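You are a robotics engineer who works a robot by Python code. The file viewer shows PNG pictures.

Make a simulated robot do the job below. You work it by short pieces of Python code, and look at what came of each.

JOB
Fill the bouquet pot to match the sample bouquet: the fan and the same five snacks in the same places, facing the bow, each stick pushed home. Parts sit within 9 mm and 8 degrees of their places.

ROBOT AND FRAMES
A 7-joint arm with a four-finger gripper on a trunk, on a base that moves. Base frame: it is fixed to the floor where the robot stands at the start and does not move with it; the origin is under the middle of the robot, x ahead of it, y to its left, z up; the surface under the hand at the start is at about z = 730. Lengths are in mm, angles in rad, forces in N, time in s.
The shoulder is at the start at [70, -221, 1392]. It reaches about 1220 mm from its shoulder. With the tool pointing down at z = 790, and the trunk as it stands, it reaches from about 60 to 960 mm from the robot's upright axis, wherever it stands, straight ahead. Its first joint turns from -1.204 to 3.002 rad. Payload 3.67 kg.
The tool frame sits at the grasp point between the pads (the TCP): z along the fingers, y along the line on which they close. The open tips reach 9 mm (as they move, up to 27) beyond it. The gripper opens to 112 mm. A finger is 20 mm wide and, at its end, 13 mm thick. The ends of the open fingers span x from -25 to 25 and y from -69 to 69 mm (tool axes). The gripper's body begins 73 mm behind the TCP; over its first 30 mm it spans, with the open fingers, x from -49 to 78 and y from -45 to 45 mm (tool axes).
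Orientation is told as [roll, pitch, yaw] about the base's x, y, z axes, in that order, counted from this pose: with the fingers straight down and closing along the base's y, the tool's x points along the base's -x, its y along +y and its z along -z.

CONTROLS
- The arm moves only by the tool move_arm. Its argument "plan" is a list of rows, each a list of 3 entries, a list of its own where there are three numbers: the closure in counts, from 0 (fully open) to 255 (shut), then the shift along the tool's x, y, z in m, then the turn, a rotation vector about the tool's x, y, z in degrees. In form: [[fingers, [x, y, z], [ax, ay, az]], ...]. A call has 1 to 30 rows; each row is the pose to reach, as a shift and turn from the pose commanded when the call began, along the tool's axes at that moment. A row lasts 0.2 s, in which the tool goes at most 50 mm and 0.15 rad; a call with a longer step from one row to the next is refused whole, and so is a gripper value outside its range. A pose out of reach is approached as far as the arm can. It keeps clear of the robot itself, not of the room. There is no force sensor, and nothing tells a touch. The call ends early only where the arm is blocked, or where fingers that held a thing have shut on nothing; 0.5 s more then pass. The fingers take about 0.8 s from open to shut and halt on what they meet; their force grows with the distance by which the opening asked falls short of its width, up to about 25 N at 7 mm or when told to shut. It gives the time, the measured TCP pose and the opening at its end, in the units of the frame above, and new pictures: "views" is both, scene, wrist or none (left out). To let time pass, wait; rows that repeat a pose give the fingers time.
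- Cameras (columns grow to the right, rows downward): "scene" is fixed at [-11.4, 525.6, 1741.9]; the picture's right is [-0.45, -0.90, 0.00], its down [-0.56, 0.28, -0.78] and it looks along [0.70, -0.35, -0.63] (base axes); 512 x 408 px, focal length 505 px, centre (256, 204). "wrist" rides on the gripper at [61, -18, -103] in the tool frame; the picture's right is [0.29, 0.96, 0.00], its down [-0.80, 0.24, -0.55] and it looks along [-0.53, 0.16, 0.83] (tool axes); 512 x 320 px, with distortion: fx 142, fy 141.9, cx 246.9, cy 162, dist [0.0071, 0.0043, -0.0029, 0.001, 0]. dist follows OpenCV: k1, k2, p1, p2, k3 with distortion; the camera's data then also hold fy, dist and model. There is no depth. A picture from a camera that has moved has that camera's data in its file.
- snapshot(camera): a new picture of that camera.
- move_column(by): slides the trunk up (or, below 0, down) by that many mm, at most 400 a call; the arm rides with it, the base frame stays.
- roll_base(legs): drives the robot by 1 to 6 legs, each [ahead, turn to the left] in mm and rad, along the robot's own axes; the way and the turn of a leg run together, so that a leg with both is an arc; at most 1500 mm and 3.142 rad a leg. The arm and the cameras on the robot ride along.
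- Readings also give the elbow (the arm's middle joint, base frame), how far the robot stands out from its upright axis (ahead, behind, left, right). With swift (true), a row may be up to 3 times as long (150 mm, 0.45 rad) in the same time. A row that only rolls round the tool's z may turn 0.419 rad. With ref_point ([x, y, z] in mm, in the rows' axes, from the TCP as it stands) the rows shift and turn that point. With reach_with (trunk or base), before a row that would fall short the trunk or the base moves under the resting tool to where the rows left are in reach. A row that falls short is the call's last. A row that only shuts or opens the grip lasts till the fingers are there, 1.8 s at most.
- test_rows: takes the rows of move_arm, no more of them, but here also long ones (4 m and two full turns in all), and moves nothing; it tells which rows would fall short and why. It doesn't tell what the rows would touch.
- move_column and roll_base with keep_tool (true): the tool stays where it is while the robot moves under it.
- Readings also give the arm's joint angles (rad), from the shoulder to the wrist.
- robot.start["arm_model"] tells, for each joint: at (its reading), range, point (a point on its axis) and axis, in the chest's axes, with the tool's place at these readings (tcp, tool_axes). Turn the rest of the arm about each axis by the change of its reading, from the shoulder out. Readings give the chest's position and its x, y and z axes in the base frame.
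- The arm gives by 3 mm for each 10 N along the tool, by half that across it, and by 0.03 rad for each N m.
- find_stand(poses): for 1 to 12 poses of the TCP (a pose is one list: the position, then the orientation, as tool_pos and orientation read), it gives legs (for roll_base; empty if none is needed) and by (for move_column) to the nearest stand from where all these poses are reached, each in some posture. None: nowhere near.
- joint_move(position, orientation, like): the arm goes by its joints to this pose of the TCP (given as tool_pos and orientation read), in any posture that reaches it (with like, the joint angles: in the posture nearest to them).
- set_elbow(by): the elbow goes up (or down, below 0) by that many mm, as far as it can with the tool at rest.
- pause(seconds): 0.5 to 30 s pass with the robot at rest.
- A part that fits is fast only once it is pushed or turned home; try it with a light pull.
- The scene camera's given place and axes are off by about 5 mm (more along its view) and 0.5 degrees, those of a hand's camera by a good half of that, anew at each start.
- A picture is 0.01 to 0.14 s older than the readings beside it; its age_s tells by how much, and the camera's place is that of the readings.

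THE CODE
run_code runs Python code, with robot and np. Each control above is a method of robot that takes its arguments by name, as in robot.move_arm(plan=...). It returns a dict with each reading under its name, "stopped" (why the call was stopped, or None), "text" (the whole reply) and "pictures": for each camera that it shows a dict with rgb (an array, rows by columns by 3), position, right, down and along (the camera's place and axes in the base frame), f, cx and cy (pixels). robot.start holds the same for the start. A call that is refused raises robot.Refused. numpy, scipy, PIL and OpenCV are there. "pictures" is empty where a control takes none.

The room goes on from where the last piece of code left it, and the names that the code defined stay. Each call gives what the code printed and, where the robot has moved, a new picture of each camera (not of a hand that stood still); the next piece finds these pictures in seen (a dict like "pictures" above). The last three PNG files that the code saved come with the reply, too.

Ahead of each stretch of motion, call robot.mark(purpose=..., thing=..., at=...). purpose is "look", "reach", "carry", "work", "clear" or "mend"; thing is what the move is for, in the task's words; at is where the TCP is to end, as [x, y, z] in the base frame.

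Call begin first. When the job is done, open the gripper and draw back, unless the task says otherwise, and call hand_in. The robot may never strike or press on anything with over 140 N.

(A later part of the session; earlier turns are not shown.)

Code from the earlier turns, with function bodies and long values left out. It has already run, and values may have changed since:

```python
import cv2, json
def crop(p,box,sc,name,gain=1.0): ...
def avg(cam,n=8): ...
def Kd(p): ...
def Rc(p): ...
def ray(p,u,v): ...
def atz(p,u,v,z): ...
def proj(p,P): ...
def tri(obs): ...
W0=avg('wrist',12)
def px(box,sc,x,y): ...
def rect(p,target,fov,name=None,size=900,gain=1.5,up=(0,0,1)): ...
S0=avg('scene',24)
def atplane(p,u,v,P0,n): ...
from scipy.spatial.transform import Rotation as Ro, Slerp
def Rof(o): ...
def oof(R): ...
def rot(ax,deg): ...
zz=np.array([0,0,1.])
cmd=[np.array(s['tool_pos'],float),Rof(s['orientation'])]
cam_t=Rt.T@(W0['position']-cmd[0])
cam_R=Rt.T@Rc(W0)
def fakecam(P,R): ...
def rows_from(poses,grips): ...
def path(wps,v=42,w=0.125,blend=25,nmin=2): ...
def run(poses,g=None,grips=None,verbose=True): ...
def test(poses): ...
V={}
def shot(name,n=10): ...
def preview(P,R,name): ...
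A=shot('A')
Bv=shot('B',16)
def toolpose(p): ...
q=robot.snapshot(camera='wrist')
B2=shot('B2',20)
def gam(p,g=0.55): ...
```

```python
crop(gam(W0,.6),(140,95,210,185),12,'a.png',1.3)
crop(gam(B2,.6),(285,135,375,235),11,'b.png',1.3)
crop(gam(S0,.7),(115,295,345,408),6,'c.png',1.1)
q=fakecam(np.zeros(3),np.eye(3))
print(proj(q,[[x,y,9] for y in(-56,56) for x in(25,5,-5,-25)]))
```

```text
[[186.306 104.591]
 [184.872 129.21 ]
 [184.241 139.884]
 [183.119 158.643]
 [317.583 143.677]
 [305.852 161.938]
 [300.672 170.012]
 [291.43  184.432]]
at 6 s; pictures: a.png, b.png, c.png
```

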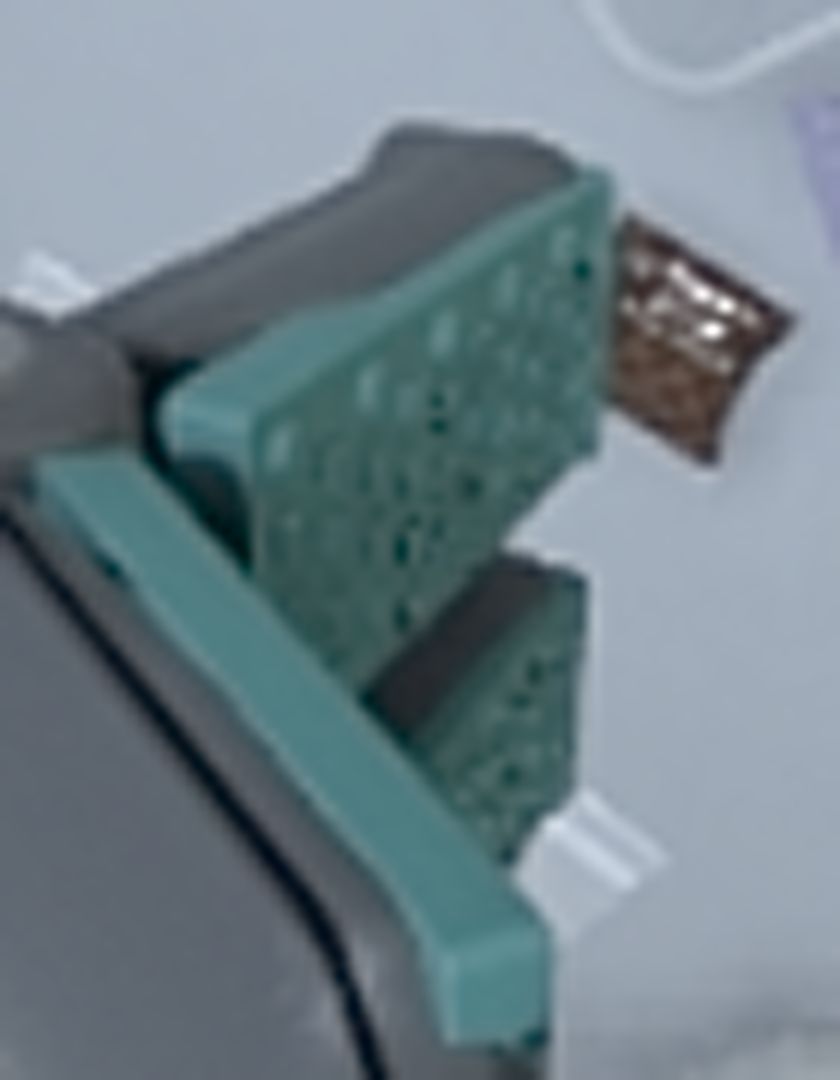

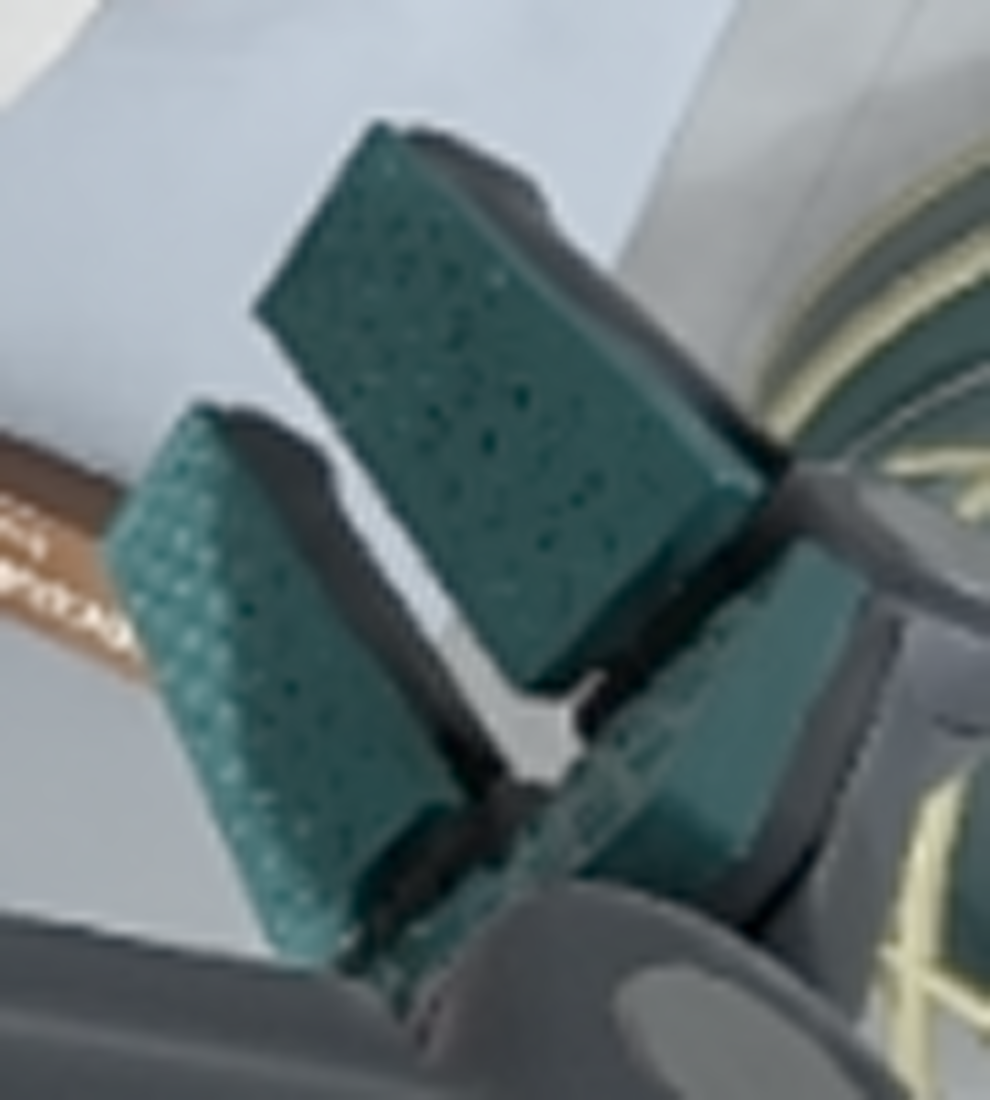

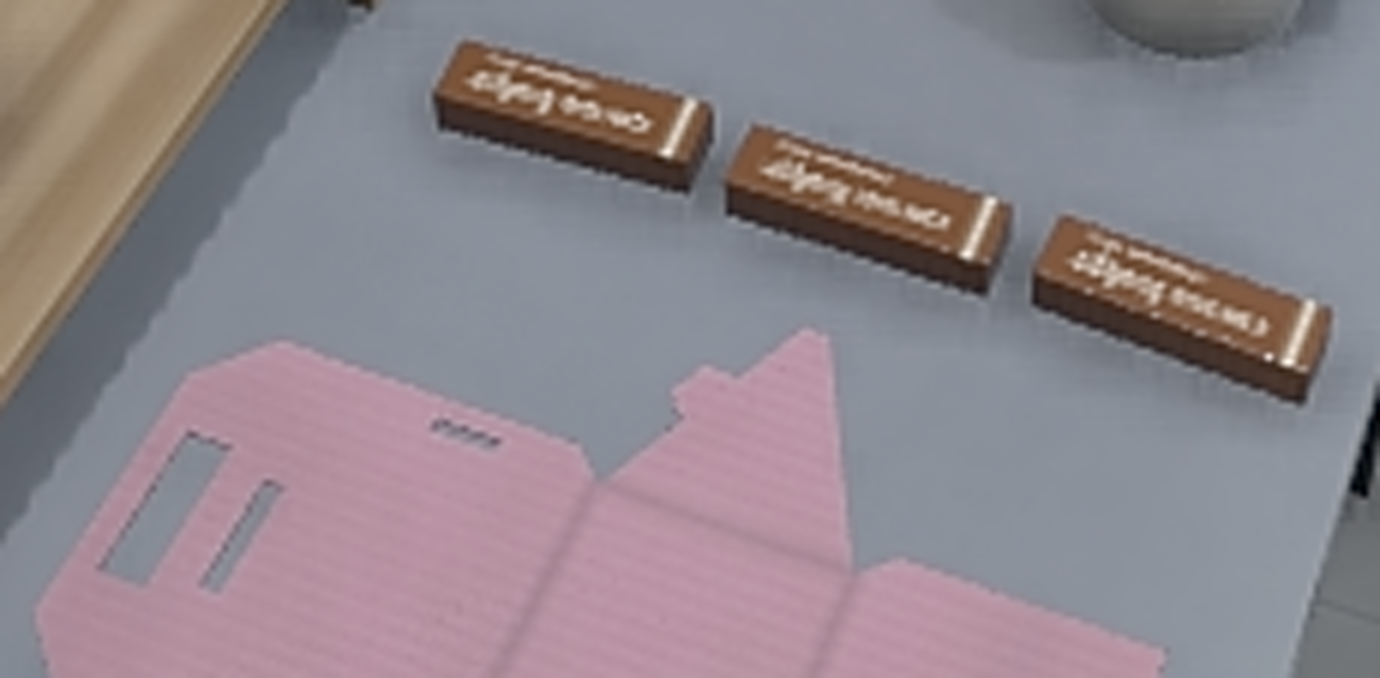

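```python
from scipy.optimize import least_squares
from scipy.ndimage import map_coordinates
V['S']=S0;V['B']=B2
OBS=[]  # (view,key,u,v,sigma)
def add(view,box,sc,d,sig=.4):
    for k,q in d.items(): OBS.append((view,k,*px(box,sc,*q),sig))
add('S',(80,85),6,dict(cTL=(32,553),g11=(436,598),g21=(551,771),g12=(592,424),g22=(702,587),g31=(664,934),g32=(802,744),p1=(738,600),p2=(809,716),p3=(528,665)))
add('B',(0,0),6,dict(cTL=(92,1080),g11=(277,661),g21=(624,652),g22=(352,152),g31=(889,642),g32=(741,206),p1=(405,85),p2=(692,131),p3=(431,588)),.5)
add('A',(0,90),7,dict(cTL=(452,1197),g11=(529,816),g21=(789,696),g12=(188,563),g22=(541,449),p1=(567,392),p3=(641,711)),.5)
add('0',(350,150),7,dict(g21=(808,916),g22=(517,942),g31=(668,742)),.6)
add('S',(115,295),6,dict(s1a=(691,97),s1b=(665,157),s2a=(991,197),s2b=(967,260),s3a=(1310,299),s3b=(1289,366),k1=(598,484),k2=(856,573),k3=(819,331),b3a=(1062,215),b3b=(1032,272),b1a=(463,39)))
add('B',(190,130),10,dict(s1a=(290,218),s1b=(302,308),s2a=(664,378),s2b=(657,480),k1=(436,620),k2=(675,759),k3=(556,482),b3a=(768,418),b3b=(749,504),b1a=(69,143)))
add('A',(180,125),12,dict(s2a=(596,790),s2b=(622,858),s3a=(995,843),s3b=(1003,920),k3=(556,873),b3a=(680,790),b3b=(692,860)))
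add('0',(350,150),7,dict(s3a=(978,150),s3b=(1068,120)),.7)
add('S',(255,135),9,dict(rackb=(812,1066),rackd=(203,538)),.5)
add('A',(0,0),3,dict(rackb=(682,292),rackd=(324,82)),.7)
# socket corners: (name,'t'/'b',sr,sb)
cn=dict(BR=(1,1),FR=(1,-1),FL=(-1,-1),BL=(-1,1),C=(0,0))
def adds(view,box,sc,d,sig=.35):
    for n,dd in d.items():
        for c,q in dd.items(): OBS.append((view,(n,c[0],*cn[c[1:]]),*px(box,sc,*q),sig))
adds('B',(205,50),10,dict(
R=dict(tBR=(292,222),tFR=(366,227),tBL=(271,388),bFR=(520,322),bFL=(510,475)),
FR=dict(tBR=(583,366),tFR=(668,376),tFL=(638,562),tBL=(550,545),bFR=(733,432),bFL=(706,578)),
fan=dict(tBR=(103,535),tFR=(155,541),tFL=(162,682),tBL=(111,668),bFR=(352,513)),
M=dict(tBR=(277,572),tFR=(338,582),tFL=(343,728),tBL=(281,712),bFR=(507,538),bFL=(498,664)),
L=dict(tBR=(281,860),tFR=(330,872),tFL=(357,976),tBL=(302,958),bBR=(443,713),bFR=(492,722),bFL=(489,830)),
FL=dict(tBR=(524,856),tFR=(597,866),tFL=(602,982),tBL=(528,966),bBR=(627,690),bFR=(686,702),bFL=(682,815))))
adds('A',(180,125),12,dict(
R=dict(tBR=(180,470),tFL=(228,562),bFR=(332,422),bFL=(357,487)),
FR=dict(tBR=(358,522),tFR=(402,533),tFL=(416,600),bFR=(470,458),bFL=(488,522)),
fan=dict(tBR=(126,612),tFL=(180,676),tC=(153,643)),
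M=dict(tBR=(238,628),tFL=(298,690),tC=(267,658)),
L=dict(bFL=(430,662)),
FL=dict(tBR=(435,738),tFL=(490,779),bFR=(510,590),bBR=(475,586),bFL=(536,645))),.45)
adds('S',(285,235),18,dict(
fan=dict(tC=(305,243),tBL=(252,272),tFR=(355,208),bBL=(272,478),bFL=(338,488)),
L=dict(tC=(446,478),tBL=(392,525),tFL=(462,545),bBL=(402,655),bFL=(465,668)),
M=dict(tC=(520,292),tBL=(470,322)),
R=dict(tC=(592,130),tFR=(640,108),tBR=(575,98)),
FL=dict(tC=(742,503),tBL=(688,542),tFL=(755,565),bBL=(638,665),bFL=(710,683)),
FR=dict(tC=(838,255),tBR=(820,215),tFR=(886,236))),.4)
for (y,x),q in zip([(y,x) for y in(-1,1) for x in(2,1,-1,-2)],[px((140,95),12,*q) for q in[(612,168),(600,452),(587,572),(578,790)]]+[px((285,135),11,*q) for q in [(378,116),(252,313),(195,402),(100,545)]]):
    OBS.append(('T',('pad',x,y),*q,.35))
PR={} # name:(value,prior mean,sigma)
def par(n,v,sg=1e3): PR[n]=[float(v),float(v),sg]
for i in range(3): par(f'wt{i}',0,3);par(f'wr{i}',0,.35);par(f'st{i}',0,6);par(f'sr{i}',0,.5)
for n,v in dict(px=688,py=19,pz=874,yaw=42.2,prad=60,w=17,t=9.5,fan_b=32,fan_f=-8,fan_l=40,M_b=6,M_f=2,M_l=40,S_r=25,S_b=6,S_f=2,S_s=20,S_l=40,F_r=17,F_b=-22,F_f=15,F_s=15,F_l=40).items(): par(n,v,50)
par('S_tw',0,4);par('F_tw',0,4)
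par('pad2',24.5,.6);par('pad1',5,.6);par('pady',55.8,.4);par('padz',9,.7)
def sock(x,n):
    k={'fan':'fan','M':'M','L':'S','R':'S','FL':'F','FR':'F'}[n];sg=-1 if n in('L','FL') else 1
    a=np.radians(x['yaw']);b=np.array([np.cos(a),np.sin(a),0]);r=np.array([b[1],-b[0],0])
    base=np.array([x['px'],x['py'],x['pz']])+b*x[k+'_b']+r*sg*x.get(k+'_r',0)
    M=np.array([r,b,zz]).T@Ro.from_euler('XYZ',[x[k+'_f'],sg*x.get(k+'_s',0),sg*x.get(k+'_tw',0)],degrees=True).as_matrix()
    return base,M,base+M[:,2]*x[k+'_l']
def camof(x,v):
    if v=='S' or (v in V and V[v]['f']>300):
        q=dict(V[v]);M=Ro.from_rotvec(np.radians([x[f'sr{i}'] for i in range(3)])).as_matrix()@Rc(q)
        q.update(position=np.array(q['position'])+[x[f'st{i}'] for i in range(3)])
    else:
        if v=='T': P,R=np.zeros(3),np.eye(3);q=dict(W0)
        else:
            q=dict(V[v]);P,R=toolpose(q)
            P=P+[x.get(f'{v}_vt{i}',0) for i in range(3)];R=Ro.from_rotvec(np.radians([x.get(f'{v}_vr{i}',0) for i in range(3)])).as_matrix()@R
        M=R@Ro.from_rotvec(np.radians([x[f'wr{i}'] for i in range(3)])).as_matrix()@cam_R
        q.update(position=P+R@(cam_t+[x[f'wt{i}'] for i in range(3)]),P=P,R=R)
    q.update(right=M[:,0],down=M[:,1],along=M[:,2]);return q
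SN=['fan','L','M','R','FL','FR']
def pt(x,k,sk):
    if isinstance(k,str): return np.array([x[k+'_X'],x[k+'_Y'],x[k+'_Z']])
    if k[0]=='pad': return np.array([np.sign(k[1])*x[f'pad{abs(k[1])}'],k[2]*x['pady'],x['padz']])
    base,M,top=sk[k[0]];P=top+M[:,0]*k[2]*x['w']/2+M[:,1]*k[3]*x['t']/2
    if k[1]=='b': P=P-M[:,2]*(P[2]-x['pz'])/M[2,2]
    return P
RIM={}
def solve(show=True):
    for v in {o[0] for o in OBS}|set(RIM):
        if v not in('S','T') and f'{v}_vt0' not in PR:
            for i in range(3): par(f'{v}_vt{i}',0,.6);par(f'{v}_vr{i}',0,.1)
    for k in {o[1] for o in OBS if isinstance(o[1],str)}:
        if k+'_X' not in PR:
            X_,_=tri([(V[o[0]],o[2],o[3]) for o in OBS if o[1]==k])
            for c,val in zip('XYZ',X_): par(k+'_'+c,val)
    names=list(PR);mu=np.array([PR[n][1] for n in names]);sg=np.array([PR[n][2] for n in names])
    byv={}
    for o in OBS: byv.setdefault(o[0],[]).append(o)
    def f(z,det=False):
        x=dict(zip(names,z));sk={n:sock(x,n) for n in SN};res=[];D={}
        for v,os_ in byv.items():
            c=camof(x,v);e=proj(c,[pt(x,o[1],sk) for o in os_])-[o[2:4] for o in os_];D[v]=e
            res.append((e/np.array([o[4] for o in os_])[:,None]).ravel())
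        for v,uv in RIM.items():
            c=camof(x,v);K,d=Kd(c);n=cv2.undistortPoints(uv[:,None],K,d)[:,0];r=np.c_[n,np.ones(len(n))]@Rc(c).T
            P=c['position']+r*((x['pz']-c['position'][2])/r[:,2])[:,None]
            e=np.hypot(P[:,0]-x['px'],P[:,1]-x['py'])-x['prad'];D['rim'+v]=e;res.append(e/.9)
        if det: return D
        return np.r_[np.concatenate(res),(z-mu)/sg]
    r=least_squares(f,[PR[n][0] for n in names],loss='soft_l1',f_scale=2,x_scale='jac',max_nfev=25)
    sd=np.sqrt(np.diag(np.linalg.inv(r.jac.T@r.jac)))
    for n,v in zip(names,r.x): PR[n][0]=v
    if show:
        print(', '.join(f'{n}={v:.2f}±{e:.2f}' for n,v,e in zip(names,r.x,sd) if n[-2:] not in('_X','_Y','_Z') and '_vr' not in n))
        for v,e in f(r.x,True).items():
            print(v,'rms',np.sqrt((e**2).mean()).round(2),[(o[1],ee.round(1)) for o,ee in zip(byv.get(v,[]),e) if abs(ee).max()>.8])
    return dict(zip(names,r.x))
X=solve()
```

```text
wt0=1.36±0.52, wr0=-0.07±0.09, st0=6.47±3.96, sr0=0.09±0.19, wt1=-2.79±0.31, wr1=0.13±0.13, st1=6.81±5.08, sr1=-0.21±0.17, wt2=-1.31±1.00, wr2=0.44±0.10, st2=2.00±3.87, sr2=0.21±0.19, px=702.98±16.59, py=24.33±15.13, pz=873.83±1.42, yaw=42.32±0.19, prad=60.00±50.00, w=16.47±0.17, t=9.08±0.18, fan_b=35.97±22.43, fan_f=-6.31±1.02, fan_l=36.48±0.53, M_b=10.19±22.43, M_f=-0.13±0.88, M_l=36.61±0.56, S_r=25.00±0.25, S_b=10.12±22.43, S_f=0.08±0.64, S_s=16.61±0.46, S_l=37.03±0.47, F_r=16.08±0.22, F_b=-19.73±22.43, F_f=11.62±0.45, F_s=13.91±0.42, F_l=36.55±0.50, S_tw=-1.47±0.95, F_tw=-2.32±0.73, pad2=24.58±0.23, pad1=4.94±0.18, pady=55.75±0.36, padz=8.93±0.68, 0_vt0=0.07±0.59, 0_vt1=0.08±0.60, 0_vt2=0.10±0.60, A_vt0=0.11±0.50, A_vt1=-0.21±0.55, A_vt2=0.05±0.54, B_vt0=-0.24±0.51, B_vt1=0.07±0.54, B_vt2=-0.18±0.53
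S rms 0.17 []
B rms 0.26 [(('FL', 'b', -1, -1), array([-0.5,  1.2]))]
A rms 0.3 [('g11', array([ 0.9, -0.2])), (('FL', 't', -1, -1), array([1.2, 0.2]))]
0 rms 0.4 [('s3b', array([0.4, 1.1]))]
T rms 0.26 []
at 6 s; pictures: none, as the robot has not moved
```

```python
for n in SN: print(n,sock(X,n)[2],sock(X,n)[1][:,2])
print(pt(X,'rackb',0),pt(X,'rackd',0),pt(X,'k1',0))
crop(gam(A,.7),(100,0,235,115),10,'a.png',1.2)
crop(gam(S0,.7),(295,195,365,255),18,'b.png',1.2)
crop(gam(A,.7),(0,0,160,135),8,'c.png',1.2)
```

```text
fan [732.532  51.247 910.096] [0.081 0.074 0.994]
L [686.466  57.423 909.315] [-0.193  0.21   0.958]
M [710.569  31.247 910.444] [0.002 0.002 1.   ]
R [734.382   4.805 909.315] [ 0.191 -0.212  0.958]
FL [666.362  24.624 908.583] [-0.306  0.046  0.951]
FR [699.85  -12.15  908.583] [ 0.017 -0.309  0.951]
[ 773.045 -115.492  785.177] [1084.68   -74.427  784.955] [590.755 342.309 777.013]
at 6 s; pictures: a.png, b.png, c.png
```

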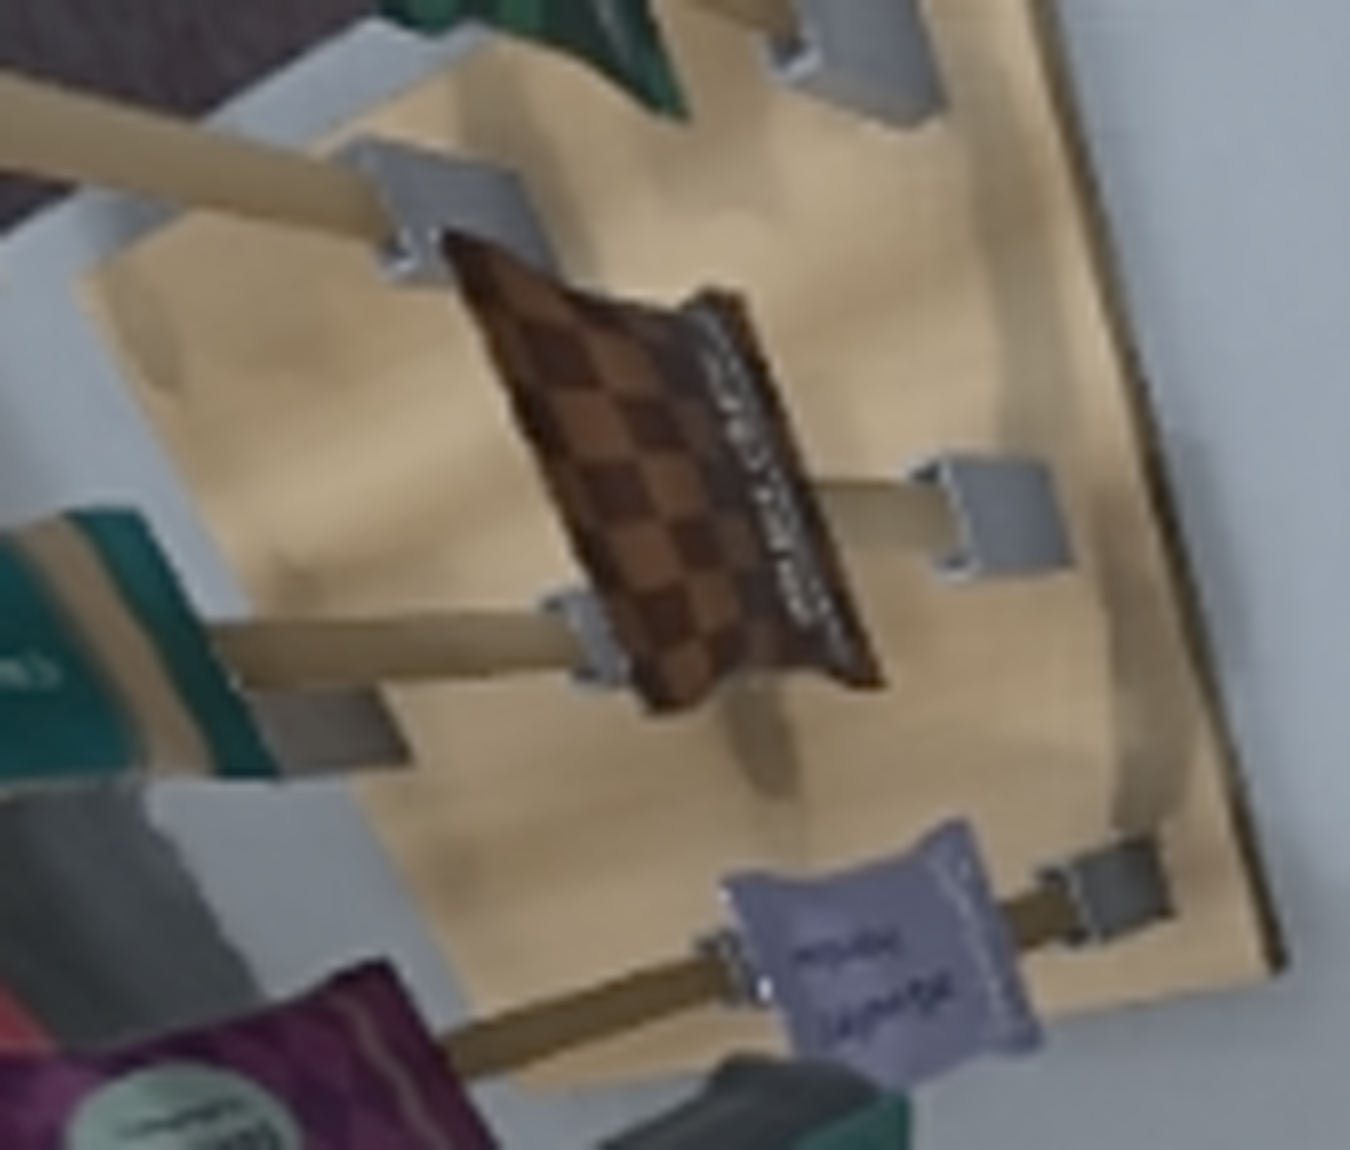

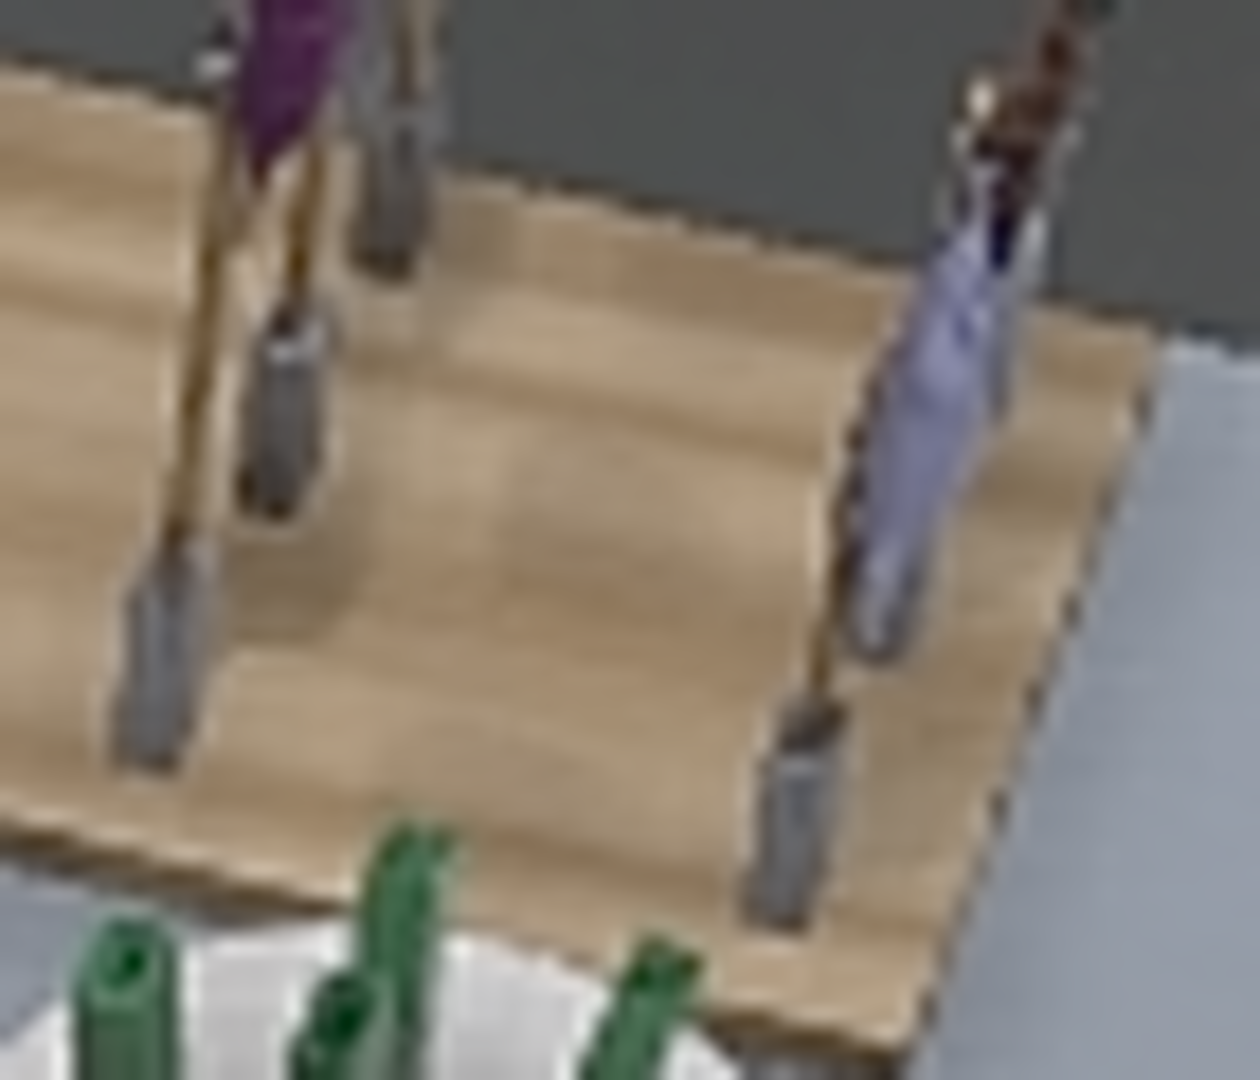

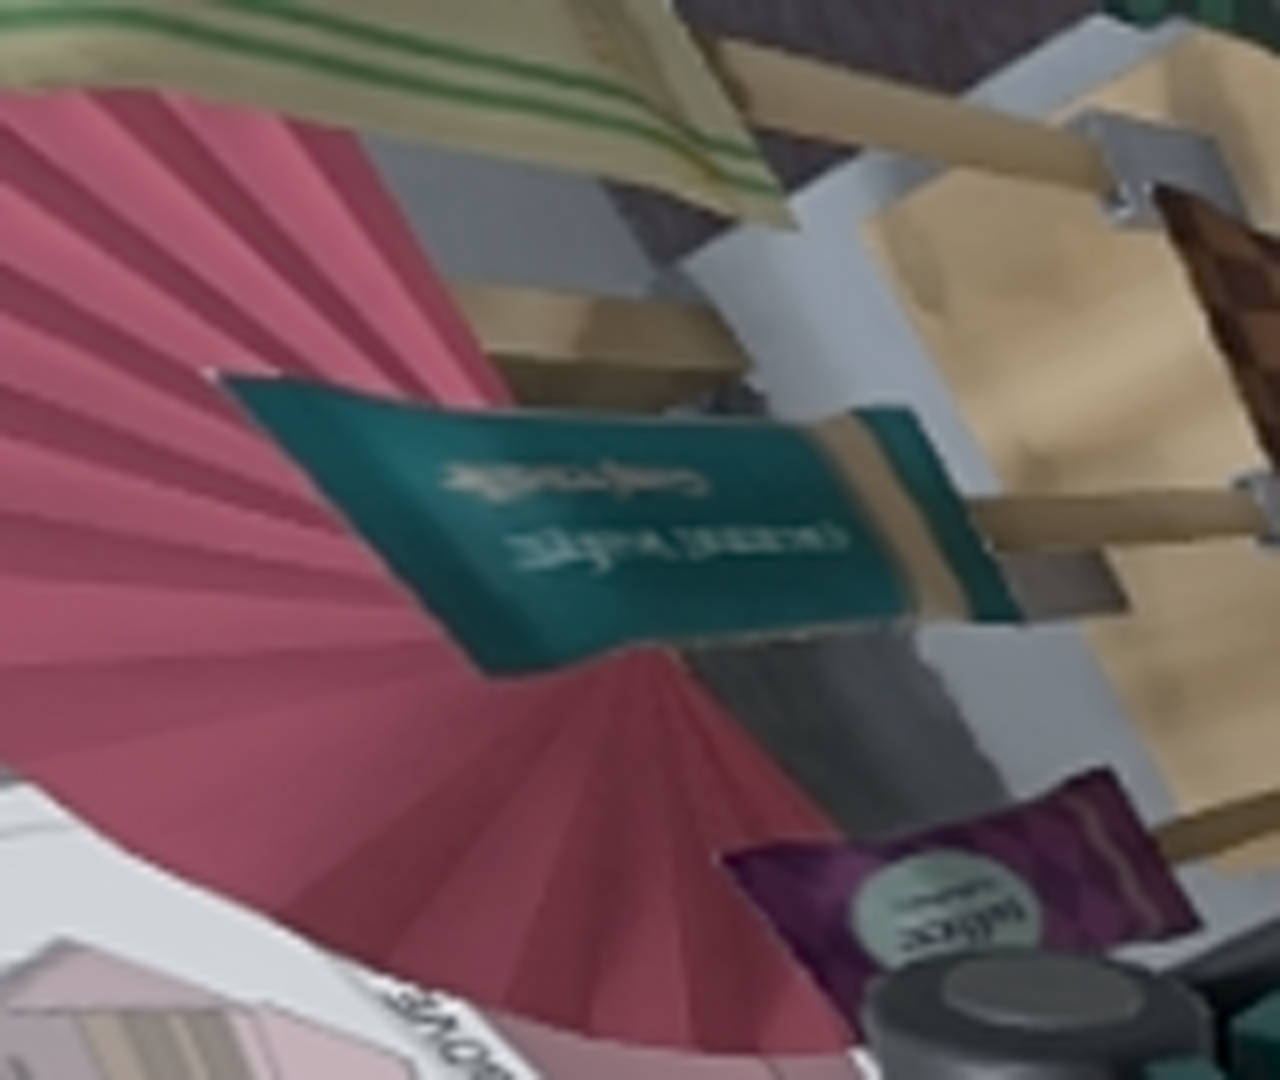

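```python
for n,v in dict(kx=850,ky=-163,kz=785,kyaw=42.2,kr=64,kb=100,kw=16,kt=9,kh=30).items(): par(n,v,50)
RK=dict(lav=(-1,0),brown=(0,0),green=(1,0),purple=(-1,1),teal=(0,1),tan=(1,1),fan=(0,2))
def rk(x,n):
    i,j=RK[n];a=np.radians(x['kyaw']);b=np.array([np.cos(a),np.sin(a),0]);r=np.array([b[1],-b[0],0])
    return np.array([x['kx'],x['ky'],x['kz']])+r*i*x['kr']+b*j*x['kb'],np.array([r,b,zz]).T
pt0=pt
def pt(x,k,sk=None):
    if not isinstance(k,str) and k[0]=='rk':
        P,M=rk(x,k[1]);return P+M@[k[3]*x['kw']/2,k[4]*x['kt']/2,x['kh']*(k[2]=='t')]
    return pt0(x,k,sk)
def addk(view,box,sc,d,sig=.4):
    for n,dd in d.items():
        for c,q in dd.items(): OBS.append((view,('rk',n,c[0],*cn[c[1:]]),*px(box,sc,*q),sig))
addk('A',(100,0),10,dict(brown=dict(bFR=(1045,458),bFL=(1076,568),tFR=(942,455),tFL=(976,576),tBR=(910,468),tBL=(943,580)),
 lav=dict(bFR=(1155,838),bFL=(1176,914),tFR=(1070,864),tFL=(1093,942),tBR=(1040,874),tBL=(1065,948)),
 green=dict(bFL=(947,112),bBL=(905,130),tFL=(822,62),tBL=(783,80)),
 tan=dict(bFR=(520,172),tFR=(362,138),tBR=(328,157),tBL=(390,277)),
 teal=dict(tBR=(540,598),tBL=(578,685)),purple=dict(tBR=(696,940),tBL=(725,1003)),fan=dict(bFL=(412,764))))
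addk('S',(295,195),18,dict(lav=dict(bBL=(742,922),bFL=(808,935),tBL=(762,760),tFL=(828,770),tC=(808,733)),brown=dict(bFL=(902,668)),purple=dict(bBL=(110,765),bFL=(175,778)),teal=dict(bBL=(232,512),bFL=(293,524),tC=(295,325)),tan=dict(bBL=(352,272),bFL=(412,285))))
X=solve()
cA=camof(X,'A');cS=camof(X,'S')
def inrack(c,n,box,sc,qs,off):
    P,M=rk(X,n);return np.array([M.T@(atplane(c,*px(box,sc,*q),P+M[:,1]*off,M[:,1])-P) for q in qs])
print('lav',inrack(cA,'lav',(100,0),10,[(722,878),(965,816),(1043,1047)],-9))
print('lavstick',inrack(cA,'lav',(100,0),10,[(1000,905),(1015,950)],-2))
print('brown',inrack(cA,'brown',(100,0),10,[(440,229),(647,716),(742,290),(888,688)],-9))
print('brownstick',inrack(cA,'brown',(100,0),10,[(820,480),(840,553)],-2))
print('green',inrack(cA,'green',(100,0),10,[(690,123),(398,30)],-9))
print('teal',inrack(cA,'teal',(0,0),8,[(213,374),(485,677),(910,408),(1027,622)],-10))
print('tealstick',inrack(cA,'teal',(100,0),10,[(212,622),(240,686),(550,610),(575,668)],-2))
print('purple',inrack(cA,'purple',(0,0),8,[(718,858),(1112,767),(1205,928)],-10))
print('tan',inrack(cA,'tan',(0,0),8,[(800,232)],-10))
print('tanstick',inrack(cA,'tan',(0,0),8,[(710,36),(752,125),(1075,128),(1110,190)],-2))
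```

```text
wt0=1.36±0.51, wr0=-0.08±0.09, st0=4.94±3.47, sr0=0.06±0.17, wt1=-2.83±0.30, wr1=0.14±0.13, st1=7.16±4.53, sr1=-0.29±0.14, wt2=-1.33±0.99, wr2=0.45±0.10, st2=0.68±3.64, sr2=0.23±0.16, px=702.97±16.59, py=24.32±15.13, pz=873.83±1.40, yaw=42.32±0.19, prad=60.00±50.00, w=16.48±0.17, t=9.08±0.18, fan_b=35.97±22.43, fan_f=-6.33±1.02, fan_l=36.48±0.53, M_b=10.18±22.43, M_f=-0.15±0.88, M_l=36.61±0.56, S_r=25.01±0.25, S_b=10.12±22.43, S_f=0.05±0.64, S_s=16.62±0.46, S_l=37.03±0.47, F_r=16.09±0.22, F_b=-19.74±22.43, F_f=11.60±0.45, F_s=13.91±0.42, F_l=36.55±0.50, S_tw=-1.45±0.95, F_tw=-2.32±0.73, pad2=24.58±0.23, pad1=4.94±0.18, pady=55.75±0.36, padz=8.93±0.67, 0_vt0=0.06±0.59, 0_vt1=0.08±0.60, 0_vt2=0.08±0.60, A_vt0=0.13±0.50, A_vt1=-0.20±0.55, A_vt2=0.05±0.53, B_vt0=-0.25±0.51, B_vt1=0.06±0.54, B_vt2=-0.14±0.52, kx=851.08±1.11, ky=-164.96±0.96, kz=788.33±1.88, kyaw=42.27±0.18, kr=64.98±0.35, kb=100.58±0.62, kw=16.12±0.28, kt=8.79±0.40, kh=33.23±0.52
S rms 0.19 []
B rms 0.26 [(('FL', 'b', -1, -1), array([-0.6,  1.2]))]
A rms 0.4 [('g11', array([ 0.8, -0.2])), (('FL', 't', -1, -1), array([1.2, 0.2])), (('rk', 'fan', 'b', -1, -1), array([ 2.6, -1. ]))]
0 rms 0.4 [('s3b', array([0.5, 1.1]))]
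T rms 0.26 []
lav [[ 19.708  -9.    129.163]
 [ 20.044  -9.     67.898]
 [-20.158  -9.     68.248]]
lavstick [[ 4.458 -2.    57.401]
 [-3.655 -2.    57.507]]
brown [[ 25.177  -9.    128.716]
 [-24.592  -9.    129.909]
 [ 24.901  -9.     77.647]
 [-24.742  -9.     76.571]]
brownstick [[ 4.597 -2.    66.337]
 [-5.038 -2.    67.797]]
green [[-22.568  -9.     75.997]
 [-22.325  -9.    121.936]]
teal [[ 18.22  -10.    203.076]
 [-17.351 -10.    202.201]
 [ 18.155 -10.    114.311]
 [-17.962 -10.    115.63 ]]
tealstick [[  5.069  -2.    107.122]
 [ -3.86   -2.    108.578]
 [  5.064  -2.     37.329]
 [ -4.865  -2.     37.698]]
purple [[ 18.221 -10.    192.443]
 [ 18.194 -10.    115.243]
 [-18.856 -10.    114.962]]
tan [[-21.862 -10.    115.644]]
tanstick [[  5.8    -2.    105.635]
 [ -5.242  -2.    107.423]
 [  5.326  -2.     37.211]
 [ -4.352  -2.     35.452]]
at 6 s; pictures: none, as the robot has not moved
```

```python
th=np.radians(42.3); bb=np.array([np.cos(th),np.sin(th),0]); rr=np.array([np.sin(th),-np.cos(th),0]); Rw=Rof([0,0,th+np.pi/2])
print(Rw.T@rr,Rw.T@bb)
Pl=rk(X,'lav')[0]-bb*9
robot.mark(purpose='reach',thing='lavender snack',at=(Pl+zz*118).tolist())
pp=path([((cmd[0]+Pl+zz*172)/2+zz*18,Slerp([0,1],Ro.from_matrix([cmd[1],Rw]))(.55).as_matrix()),(Pl+zz*172,Rw)])
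run(pp,grips=[min(150,40*(i+1)) for i in range(len(pp))])
C=shot('C',12);SC=avg('scene',8)
print(toolpose(C)[0]-cmd[0])
crop(gam(C,.7),(130,0,370,220),5,'a.png',1.2)
crop(gam(SC,.7),(270,100,400,300),6,'b.png',1.2)
```

```text
[ 1. -0.  0.] [-0. -1.  0.]
t 7.7 stopped None pos [798.1, -125.0, 960.1] err(tool) [-0.235  3.321  0.228] rot(tool,deg) [-0.057  0.057 -0.168] open 46.7 q [1.991, 0.113, 0.321, 1.555, -0.67, -0.564, -1.689]
[-2.997 -1.823 -0.257]
at 8 s; pictures: scene, wrist, a.png, b.png
```

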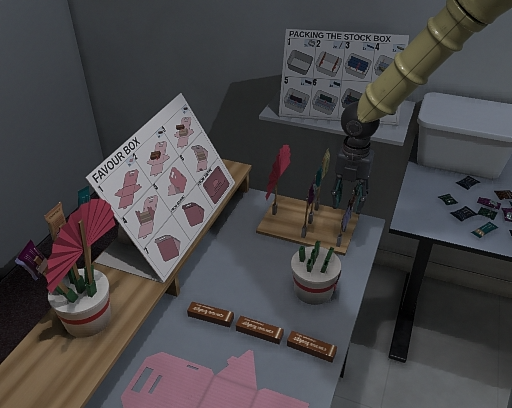

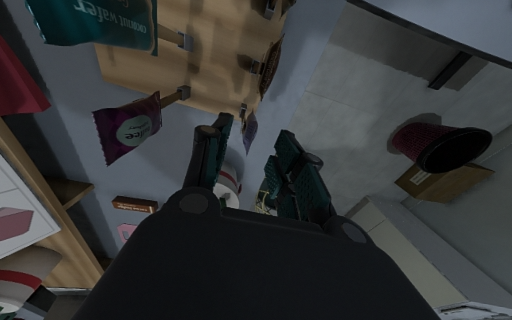

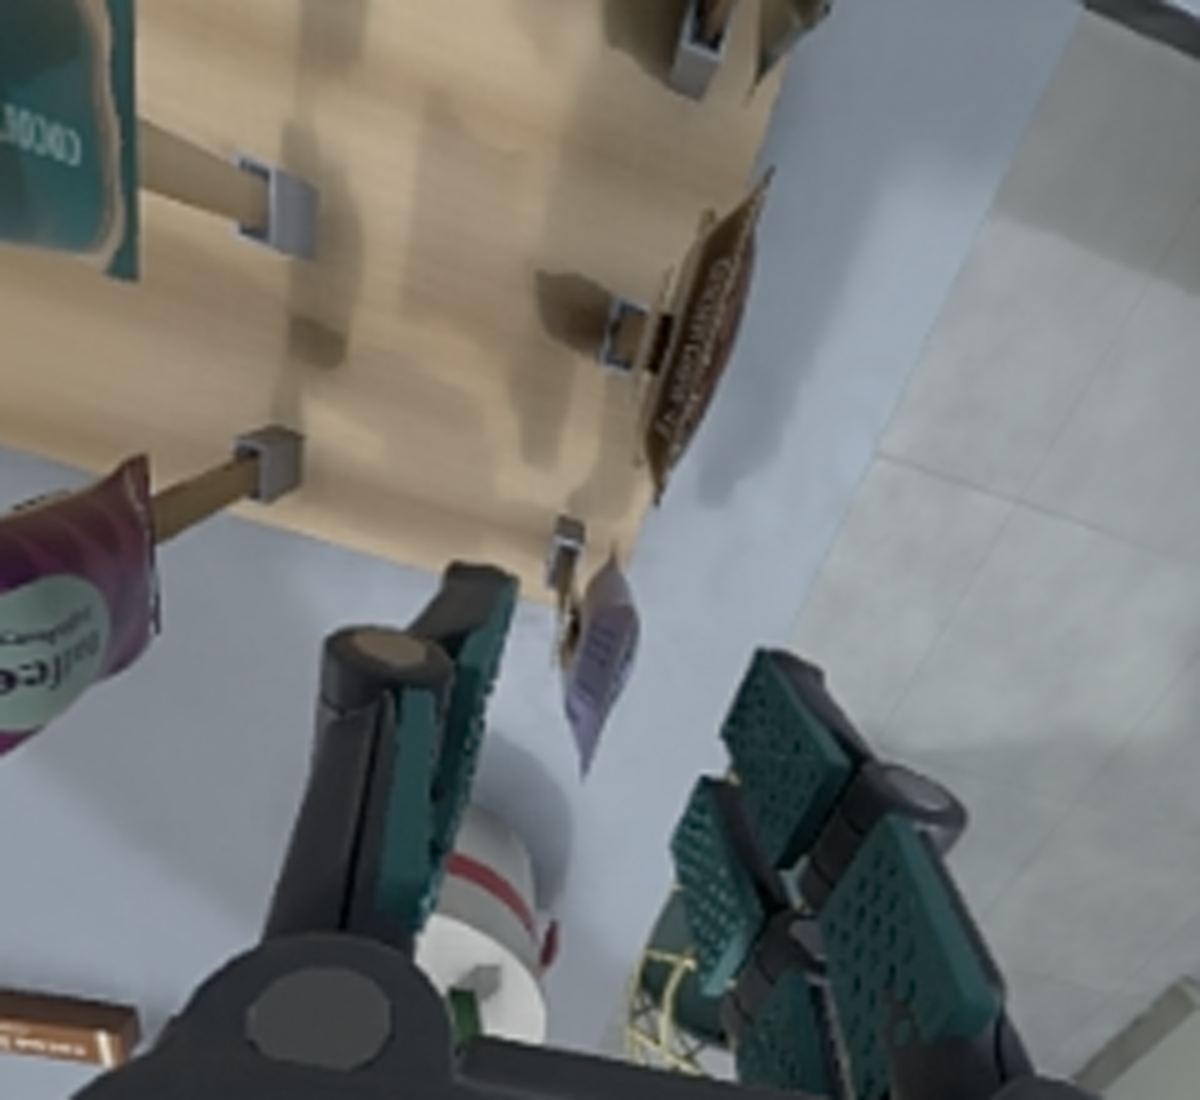

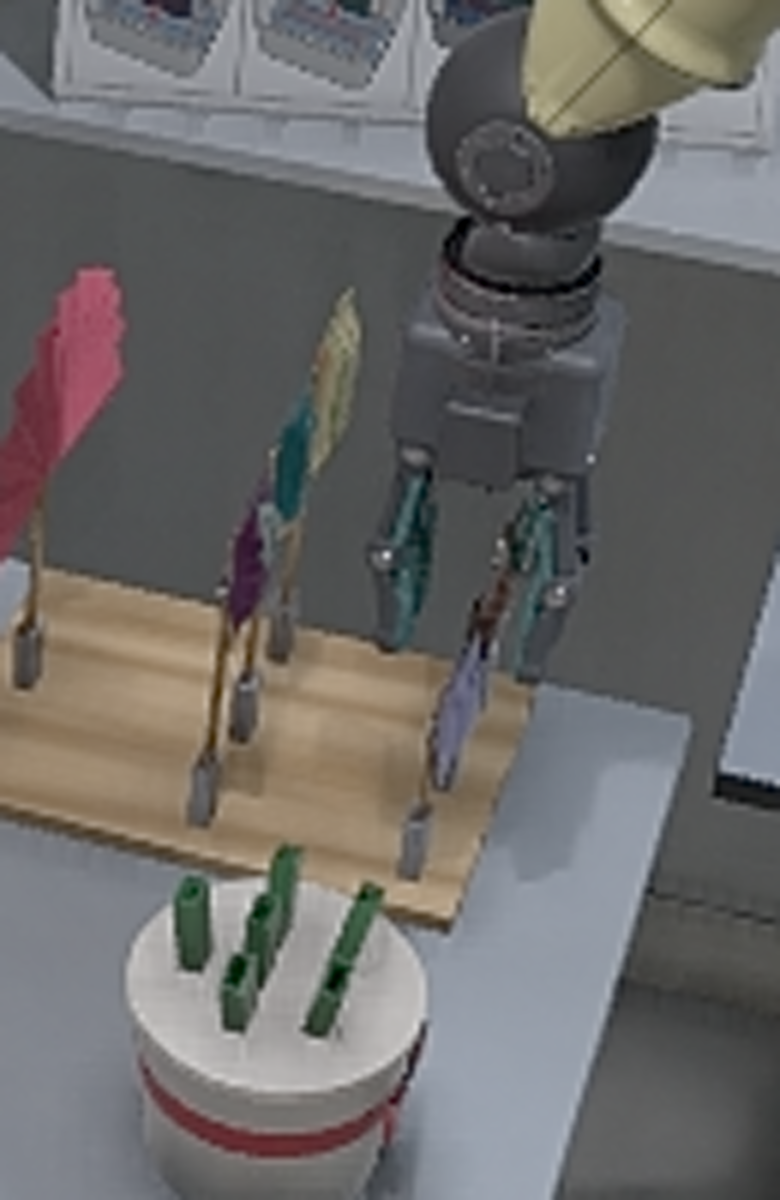

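```python
OBS[:]=[o for o in OBS if not(o[0]=='A' and o[1]==('rk','fan','b',-1,-1))]
addk('C',(130,0),5,dict(teal=dict(tBR=(234,154),tFR=(274,165),tFL=(273,247),tBL=(234,236),bFR=(318,188),bFL=(316,260)),
 purple=dict(tBR=(234,436),tFR=(263,443),tFL=(262,502),bFR=(304,433),bFL=(302,484),bBR=(275,424)),
 brown=dict(tBR=(614,294),tBL=(598,364),tFL=(632,374)),
 green=dict(bBL=(668,88),bFL=(702,100),tBL=(680,42),tFL=(720,57)),
 lav=dict(bBR=(558,515),bFR=(585,522),tBR=(553,535),tFR=(583,543))),.45)
X=solve()
cC=camof(X,'C');cA=camof(X,'A');cS=camof(X,'S')
for n,qa_,qc in [('lav',(722,878),(613,550)),('brown',(440,229),(773,168)),('brown',(647,716),(657,506))]:
    P_,e=tri([(cA,*px((100,0),10,*qa_)),(cC,*px((130,0),5,*qc))]);P,M=rk(X,n);print(n,M.T@(P_-P),e)
for n,qa_,qc in [('teal',(1027,622),(138,281)),('purple',(1112,767),(148,455)),('purple',(1205,928),(160,632))]:
    P_,e=tri([(cA,*px((0,0),8,*qa_)),(cC,*px((130,0),5,*qc))]);P,M=rk(X,n);print(n,M.T@(P_-P),e)
P,M=rk(X,'lav');print([M.T@(atz(cC,*px((130,0),5,*q),P[2]+129)-P) for q in [(613,550),(584,780)]])
print('tool',M.T@(cC['P']-P))
cT=camof(X,'T')
print([atplane(cT,*px((130,0),5,*q),[0,23.3,0],[0,1,0]) for q in [(757,648),(721,730),(700,776),(669,845),(842,778),(785,865)]])
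crop(gam(C,.7),(225,90,275,165),14,'a.png',1.3)
crop(gam(C,.7),(235,0,305,105),10,'b.png',1.3)
```

```text
wt0=1.53±0.48, wr0=-0.02±0.09, st0=5.78±3.02, sr0=0.06±0.15, wt1=-2.71±0.31, wr1=0.07±0.12, st1=6.64±4.44, sr1=-0.28±0.14, wt2=-1.31±0.86, wr2=0.43±0.09, st2=0.89±3.53, sr2=0.21±0.14, px=702.87±16.58, py=24.10±15.12, pz=874.67±1.11, yaw=42.36±0.19, prad=60.00±50.00, w=16.44±0.16, t=9.06±0.18, fan_b=35.87±22.43, fan_f=-6.21±1.02, fan_l=36.44±0.52, M_b=10.13±22.43, M_f=-0.04±0.88, M_l=36.53±0.55, S_r=24.94±0.24, S_b=10.06±22.42, S_f=0.15±0.64, S_s=16.61±0.46, S_l=36.94±0.46, F_r=16.05±0.22, F_b=-19.74±22.42, F_f=11.69±0.45, F_s=13.92±0.42, F_l=36.44±0.49, S_tw=-1.47±0.95, F_tw=-2.34±0.72, pad2=24.60±0.23, pad1=4.94±0.18, pady=55.77±0.33, padz=8.94±0.65, 0_vt0=0.04±0.59, 0_vt1=0.12±0.60, 0_vt2=0.20±0.60, A_vt0=0.08±0.46, A_vt1=-0.14±0.48, A_vt2=0.22±0.51, B_vt0=-0.32±0.49, B_vt1=0.01±0.50, B_vt2=0.12±0.50, kx=850.80±0.66, ky=-164.82±0.66, kz=789.37±1.25, kyaw=42.42±0.14, kr=64.92±0.27, kb=99.94±0.44, kw=16.25±0.21, kt=9.40±0.23, kh=33.68±0.45, C_vt0=0.13±0.53, C_vt1=-0.05±0.48, C_vt2=-0.61±0.59
S rms 0.17 []
B rms 0.26 [(('FL', 'b', -1, -1), array([-0.5,  1.2]))]
A rms 0.32 [('g11', array([ 0.9, -0.3])), (('FL', 't', -1, -1), array([1.2, 0.1])), (('rk', 'purple', 't', -1, 1), array([0.1, 0.9]))]
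0 rms 0.43 [('s3b', array([0.5, 1.2]))]
T rms 0.27 []
C rms 0.33 []
lav [ 24.073  -4.863 123.231] [array([-0.6, -3.4]), array([-2. ,  4.2])]
brown [ 24.514 -11.253 130.632] [array([-0.1, -0.2]), array([-0.1,  0.2])]
brown [-24.661 -10.351 130.984] [array([-0., -0.]), array([0., 0.])]
teal [-18.095 -11.638 117.086] [array([-0. ,  0.1]), array([ 0. , -0.2])]
purple [ 18.25 -11.67 116.8 ] [array([-0. ,  0.1]), array([ 0. , -0.2])]
purple [-18.432 -13.04  117.737] [array([-0.1,  0.2]), array([ 0.2, -0.3])]
[array([ 29.911,  -4.995, 129.   ]), array([-22.571, -14.37 , 129.   ])]
tool [ -0.322 -12.109 170.096]
[array([24.064, 23.3  , 25.98 ]), array([ 5.991, 23.3  , 25.722]), array([-5.606, 23.3  , 26.044]), array([-24.853,  23.3  ,  26.272]), array([ 25.928,  23.3  , -25.659]), array([  9.699,  23.3  , -23.967])]
at 8 s; pictures: a.png, b.png
```

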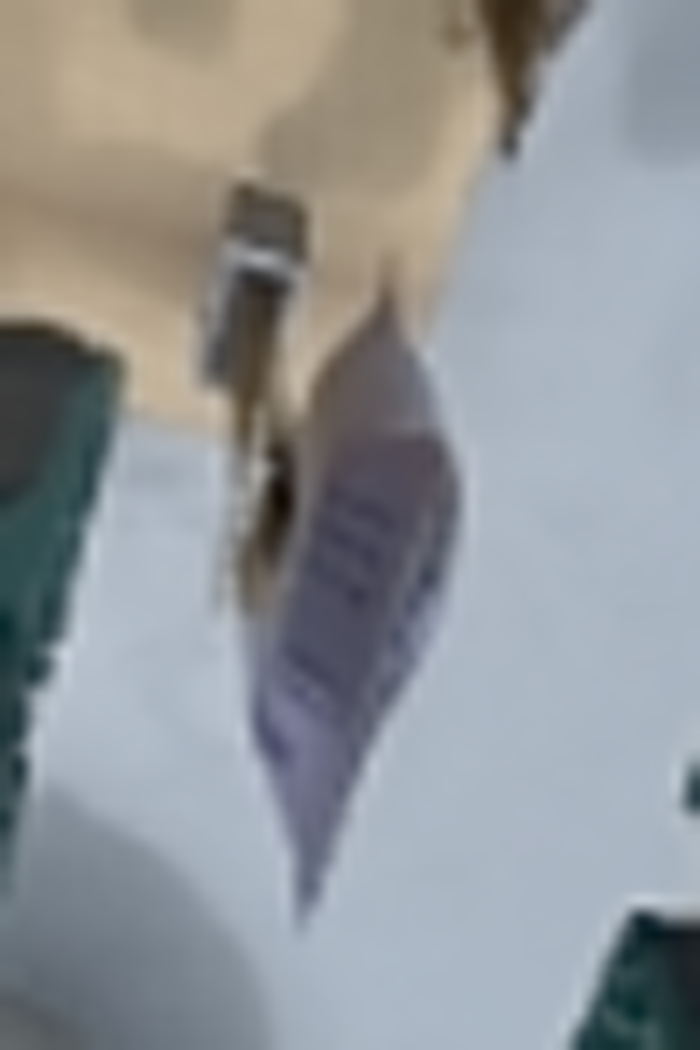

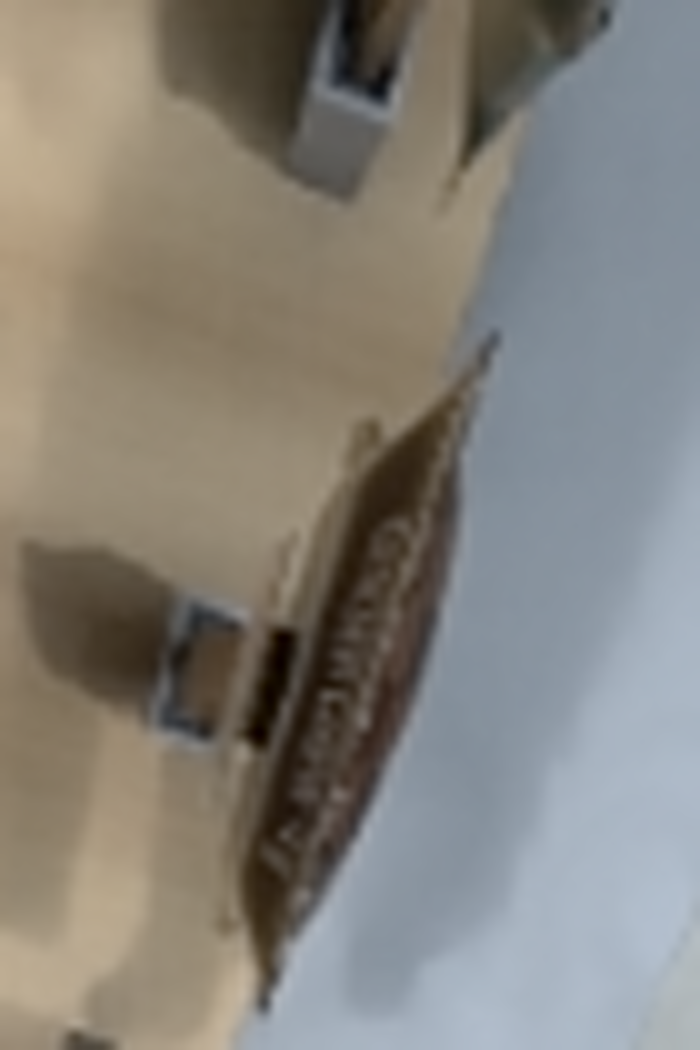

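```python
def loc(n,P_): P,M=rk(X,n);return M.T@(P_-P)
P_,e=tri([(cS,*px((295,195),18,981,98)),(cC,*px((235,0),10,280,690))]);print('brown stick top',loc('brown',P_),e)
P_,e=tri([(cA,*px((100,0),10,722,878)),(cC,*px((225,90),14,445,430))]);print('lav TR',loc('lav',P_),e)
P_,e=tri([(cA,*px((100,0),10,965,816)),(cC,*px((225,90),14,388,255))]);print('lav BR',loc('lav',P_),e)
for n,q in dict(green=(897,465),brown=(850,590),teal=(544,365),purple=(467,572)).items():
    P,M=rk(X,n);print(n,loc(n,atplane(cS,*px((255,135),9,*q),P,M[:,0])))
for n,q,r_ in [('green',(941,412),22.5),('tan',(664,115),22),('fan',(203,400),0)]:
    P,M=rk(X,n);print(n,loc(n,atplane(cS,*px((255,135),9,*q),P+M[:,0]*r_,M[:,0])))
P,M=rk(X,'lav');print([loc('lav',atz(cC,*px((225,90),14,*q),P[2]+112)) for q in [(290,570),(440,610),(240,570)]])
P,M=rk(X,'brown');print([loc('brown',atz(cC,*px((235,0),10,*q),P[2]+110)) for q in [(255,680),(290,690),(410,720)]])
crop(gam(C,.6),(0,230,90,320),8,'a.png',1.2)
```

```text
brown stick top [ -0.383  -3.919 108.683] [array([0.5, 0. ]), array([-1.2, -0.1])]
lav TR [ 20.694 -11.756 131.229] [array([-0.1, -0.8]), array([-0.5,  0.9])]
lav BR [ 19.751 -10.381  69.914] [array([0. , 0.2]), array([ 0.1, -0.2])]
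green [  0.     -2.097 109.278]
brown [ -0.     -2.623 107.592]
teal [ -0.     -3.03  165.006]
purple [  0.     -0.713 133.062]
green [ 22.5   -10.113 116.487]
tan [ 22.    -13.252 204.056]
fan [  0.      4.172 124.336]
[array([  1.206,  -5.925, 112.   ]), array([  1.394, -19.395, 112.   ]), array([ -0.003,  -1.816, 112.   ])]
[array([ -0.073,  -2.407, 110.   ]), array([  0.123,  -5.919, 110.   ]), array([  1.116, -18.   , 110.   ])]
at 8 s; pictures: a.png
```

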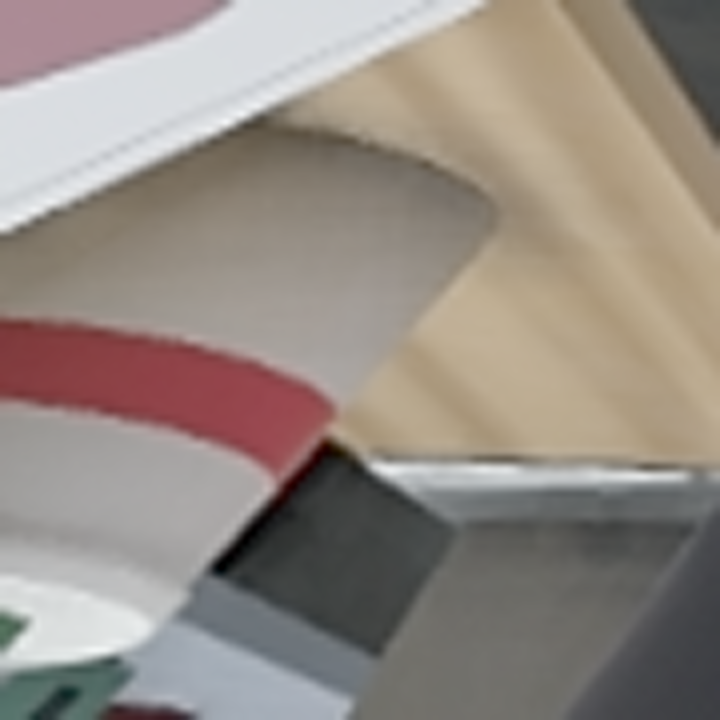

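```python
def rebase(p): cmd[0]=toolpose(p)[0].copy()
rebase(C)
G=rk(X,'lav')[0]-rr*12-bb*7+zz*108
robot.mark(purpose='reach',thing='lavender snack',at=G.tolist())
pp=path([(G,Rw)],v=25)
run(pp+[pp[-1]],grips=[150]*len(pp)+[255])
D=shot('D',12);SD=avg('scene',8)
print(Rw.T@(toolpose(D)[0]-G))
crop(gam(D,.7),(180,50,320,220),7,'a.png',1.3)
crop(gam(SD,.7),(300,150,390,270),9,'b.png',1.2)
```

```text
t 9.5 stopped None pos [796.8, -109.6, 896.5] err(tool) [-0.26  -4.353  0.867] rot(tool,deg) [ 0.     0.057 -0.053] open 16.2 q [1.892, 0.072, 0.305, 1.496, -0.681, -0.51, -1.665]
[ 1.276 -1.933  2.555]
at 10 s; pictures: scene, wrist, a.png, b.png
```

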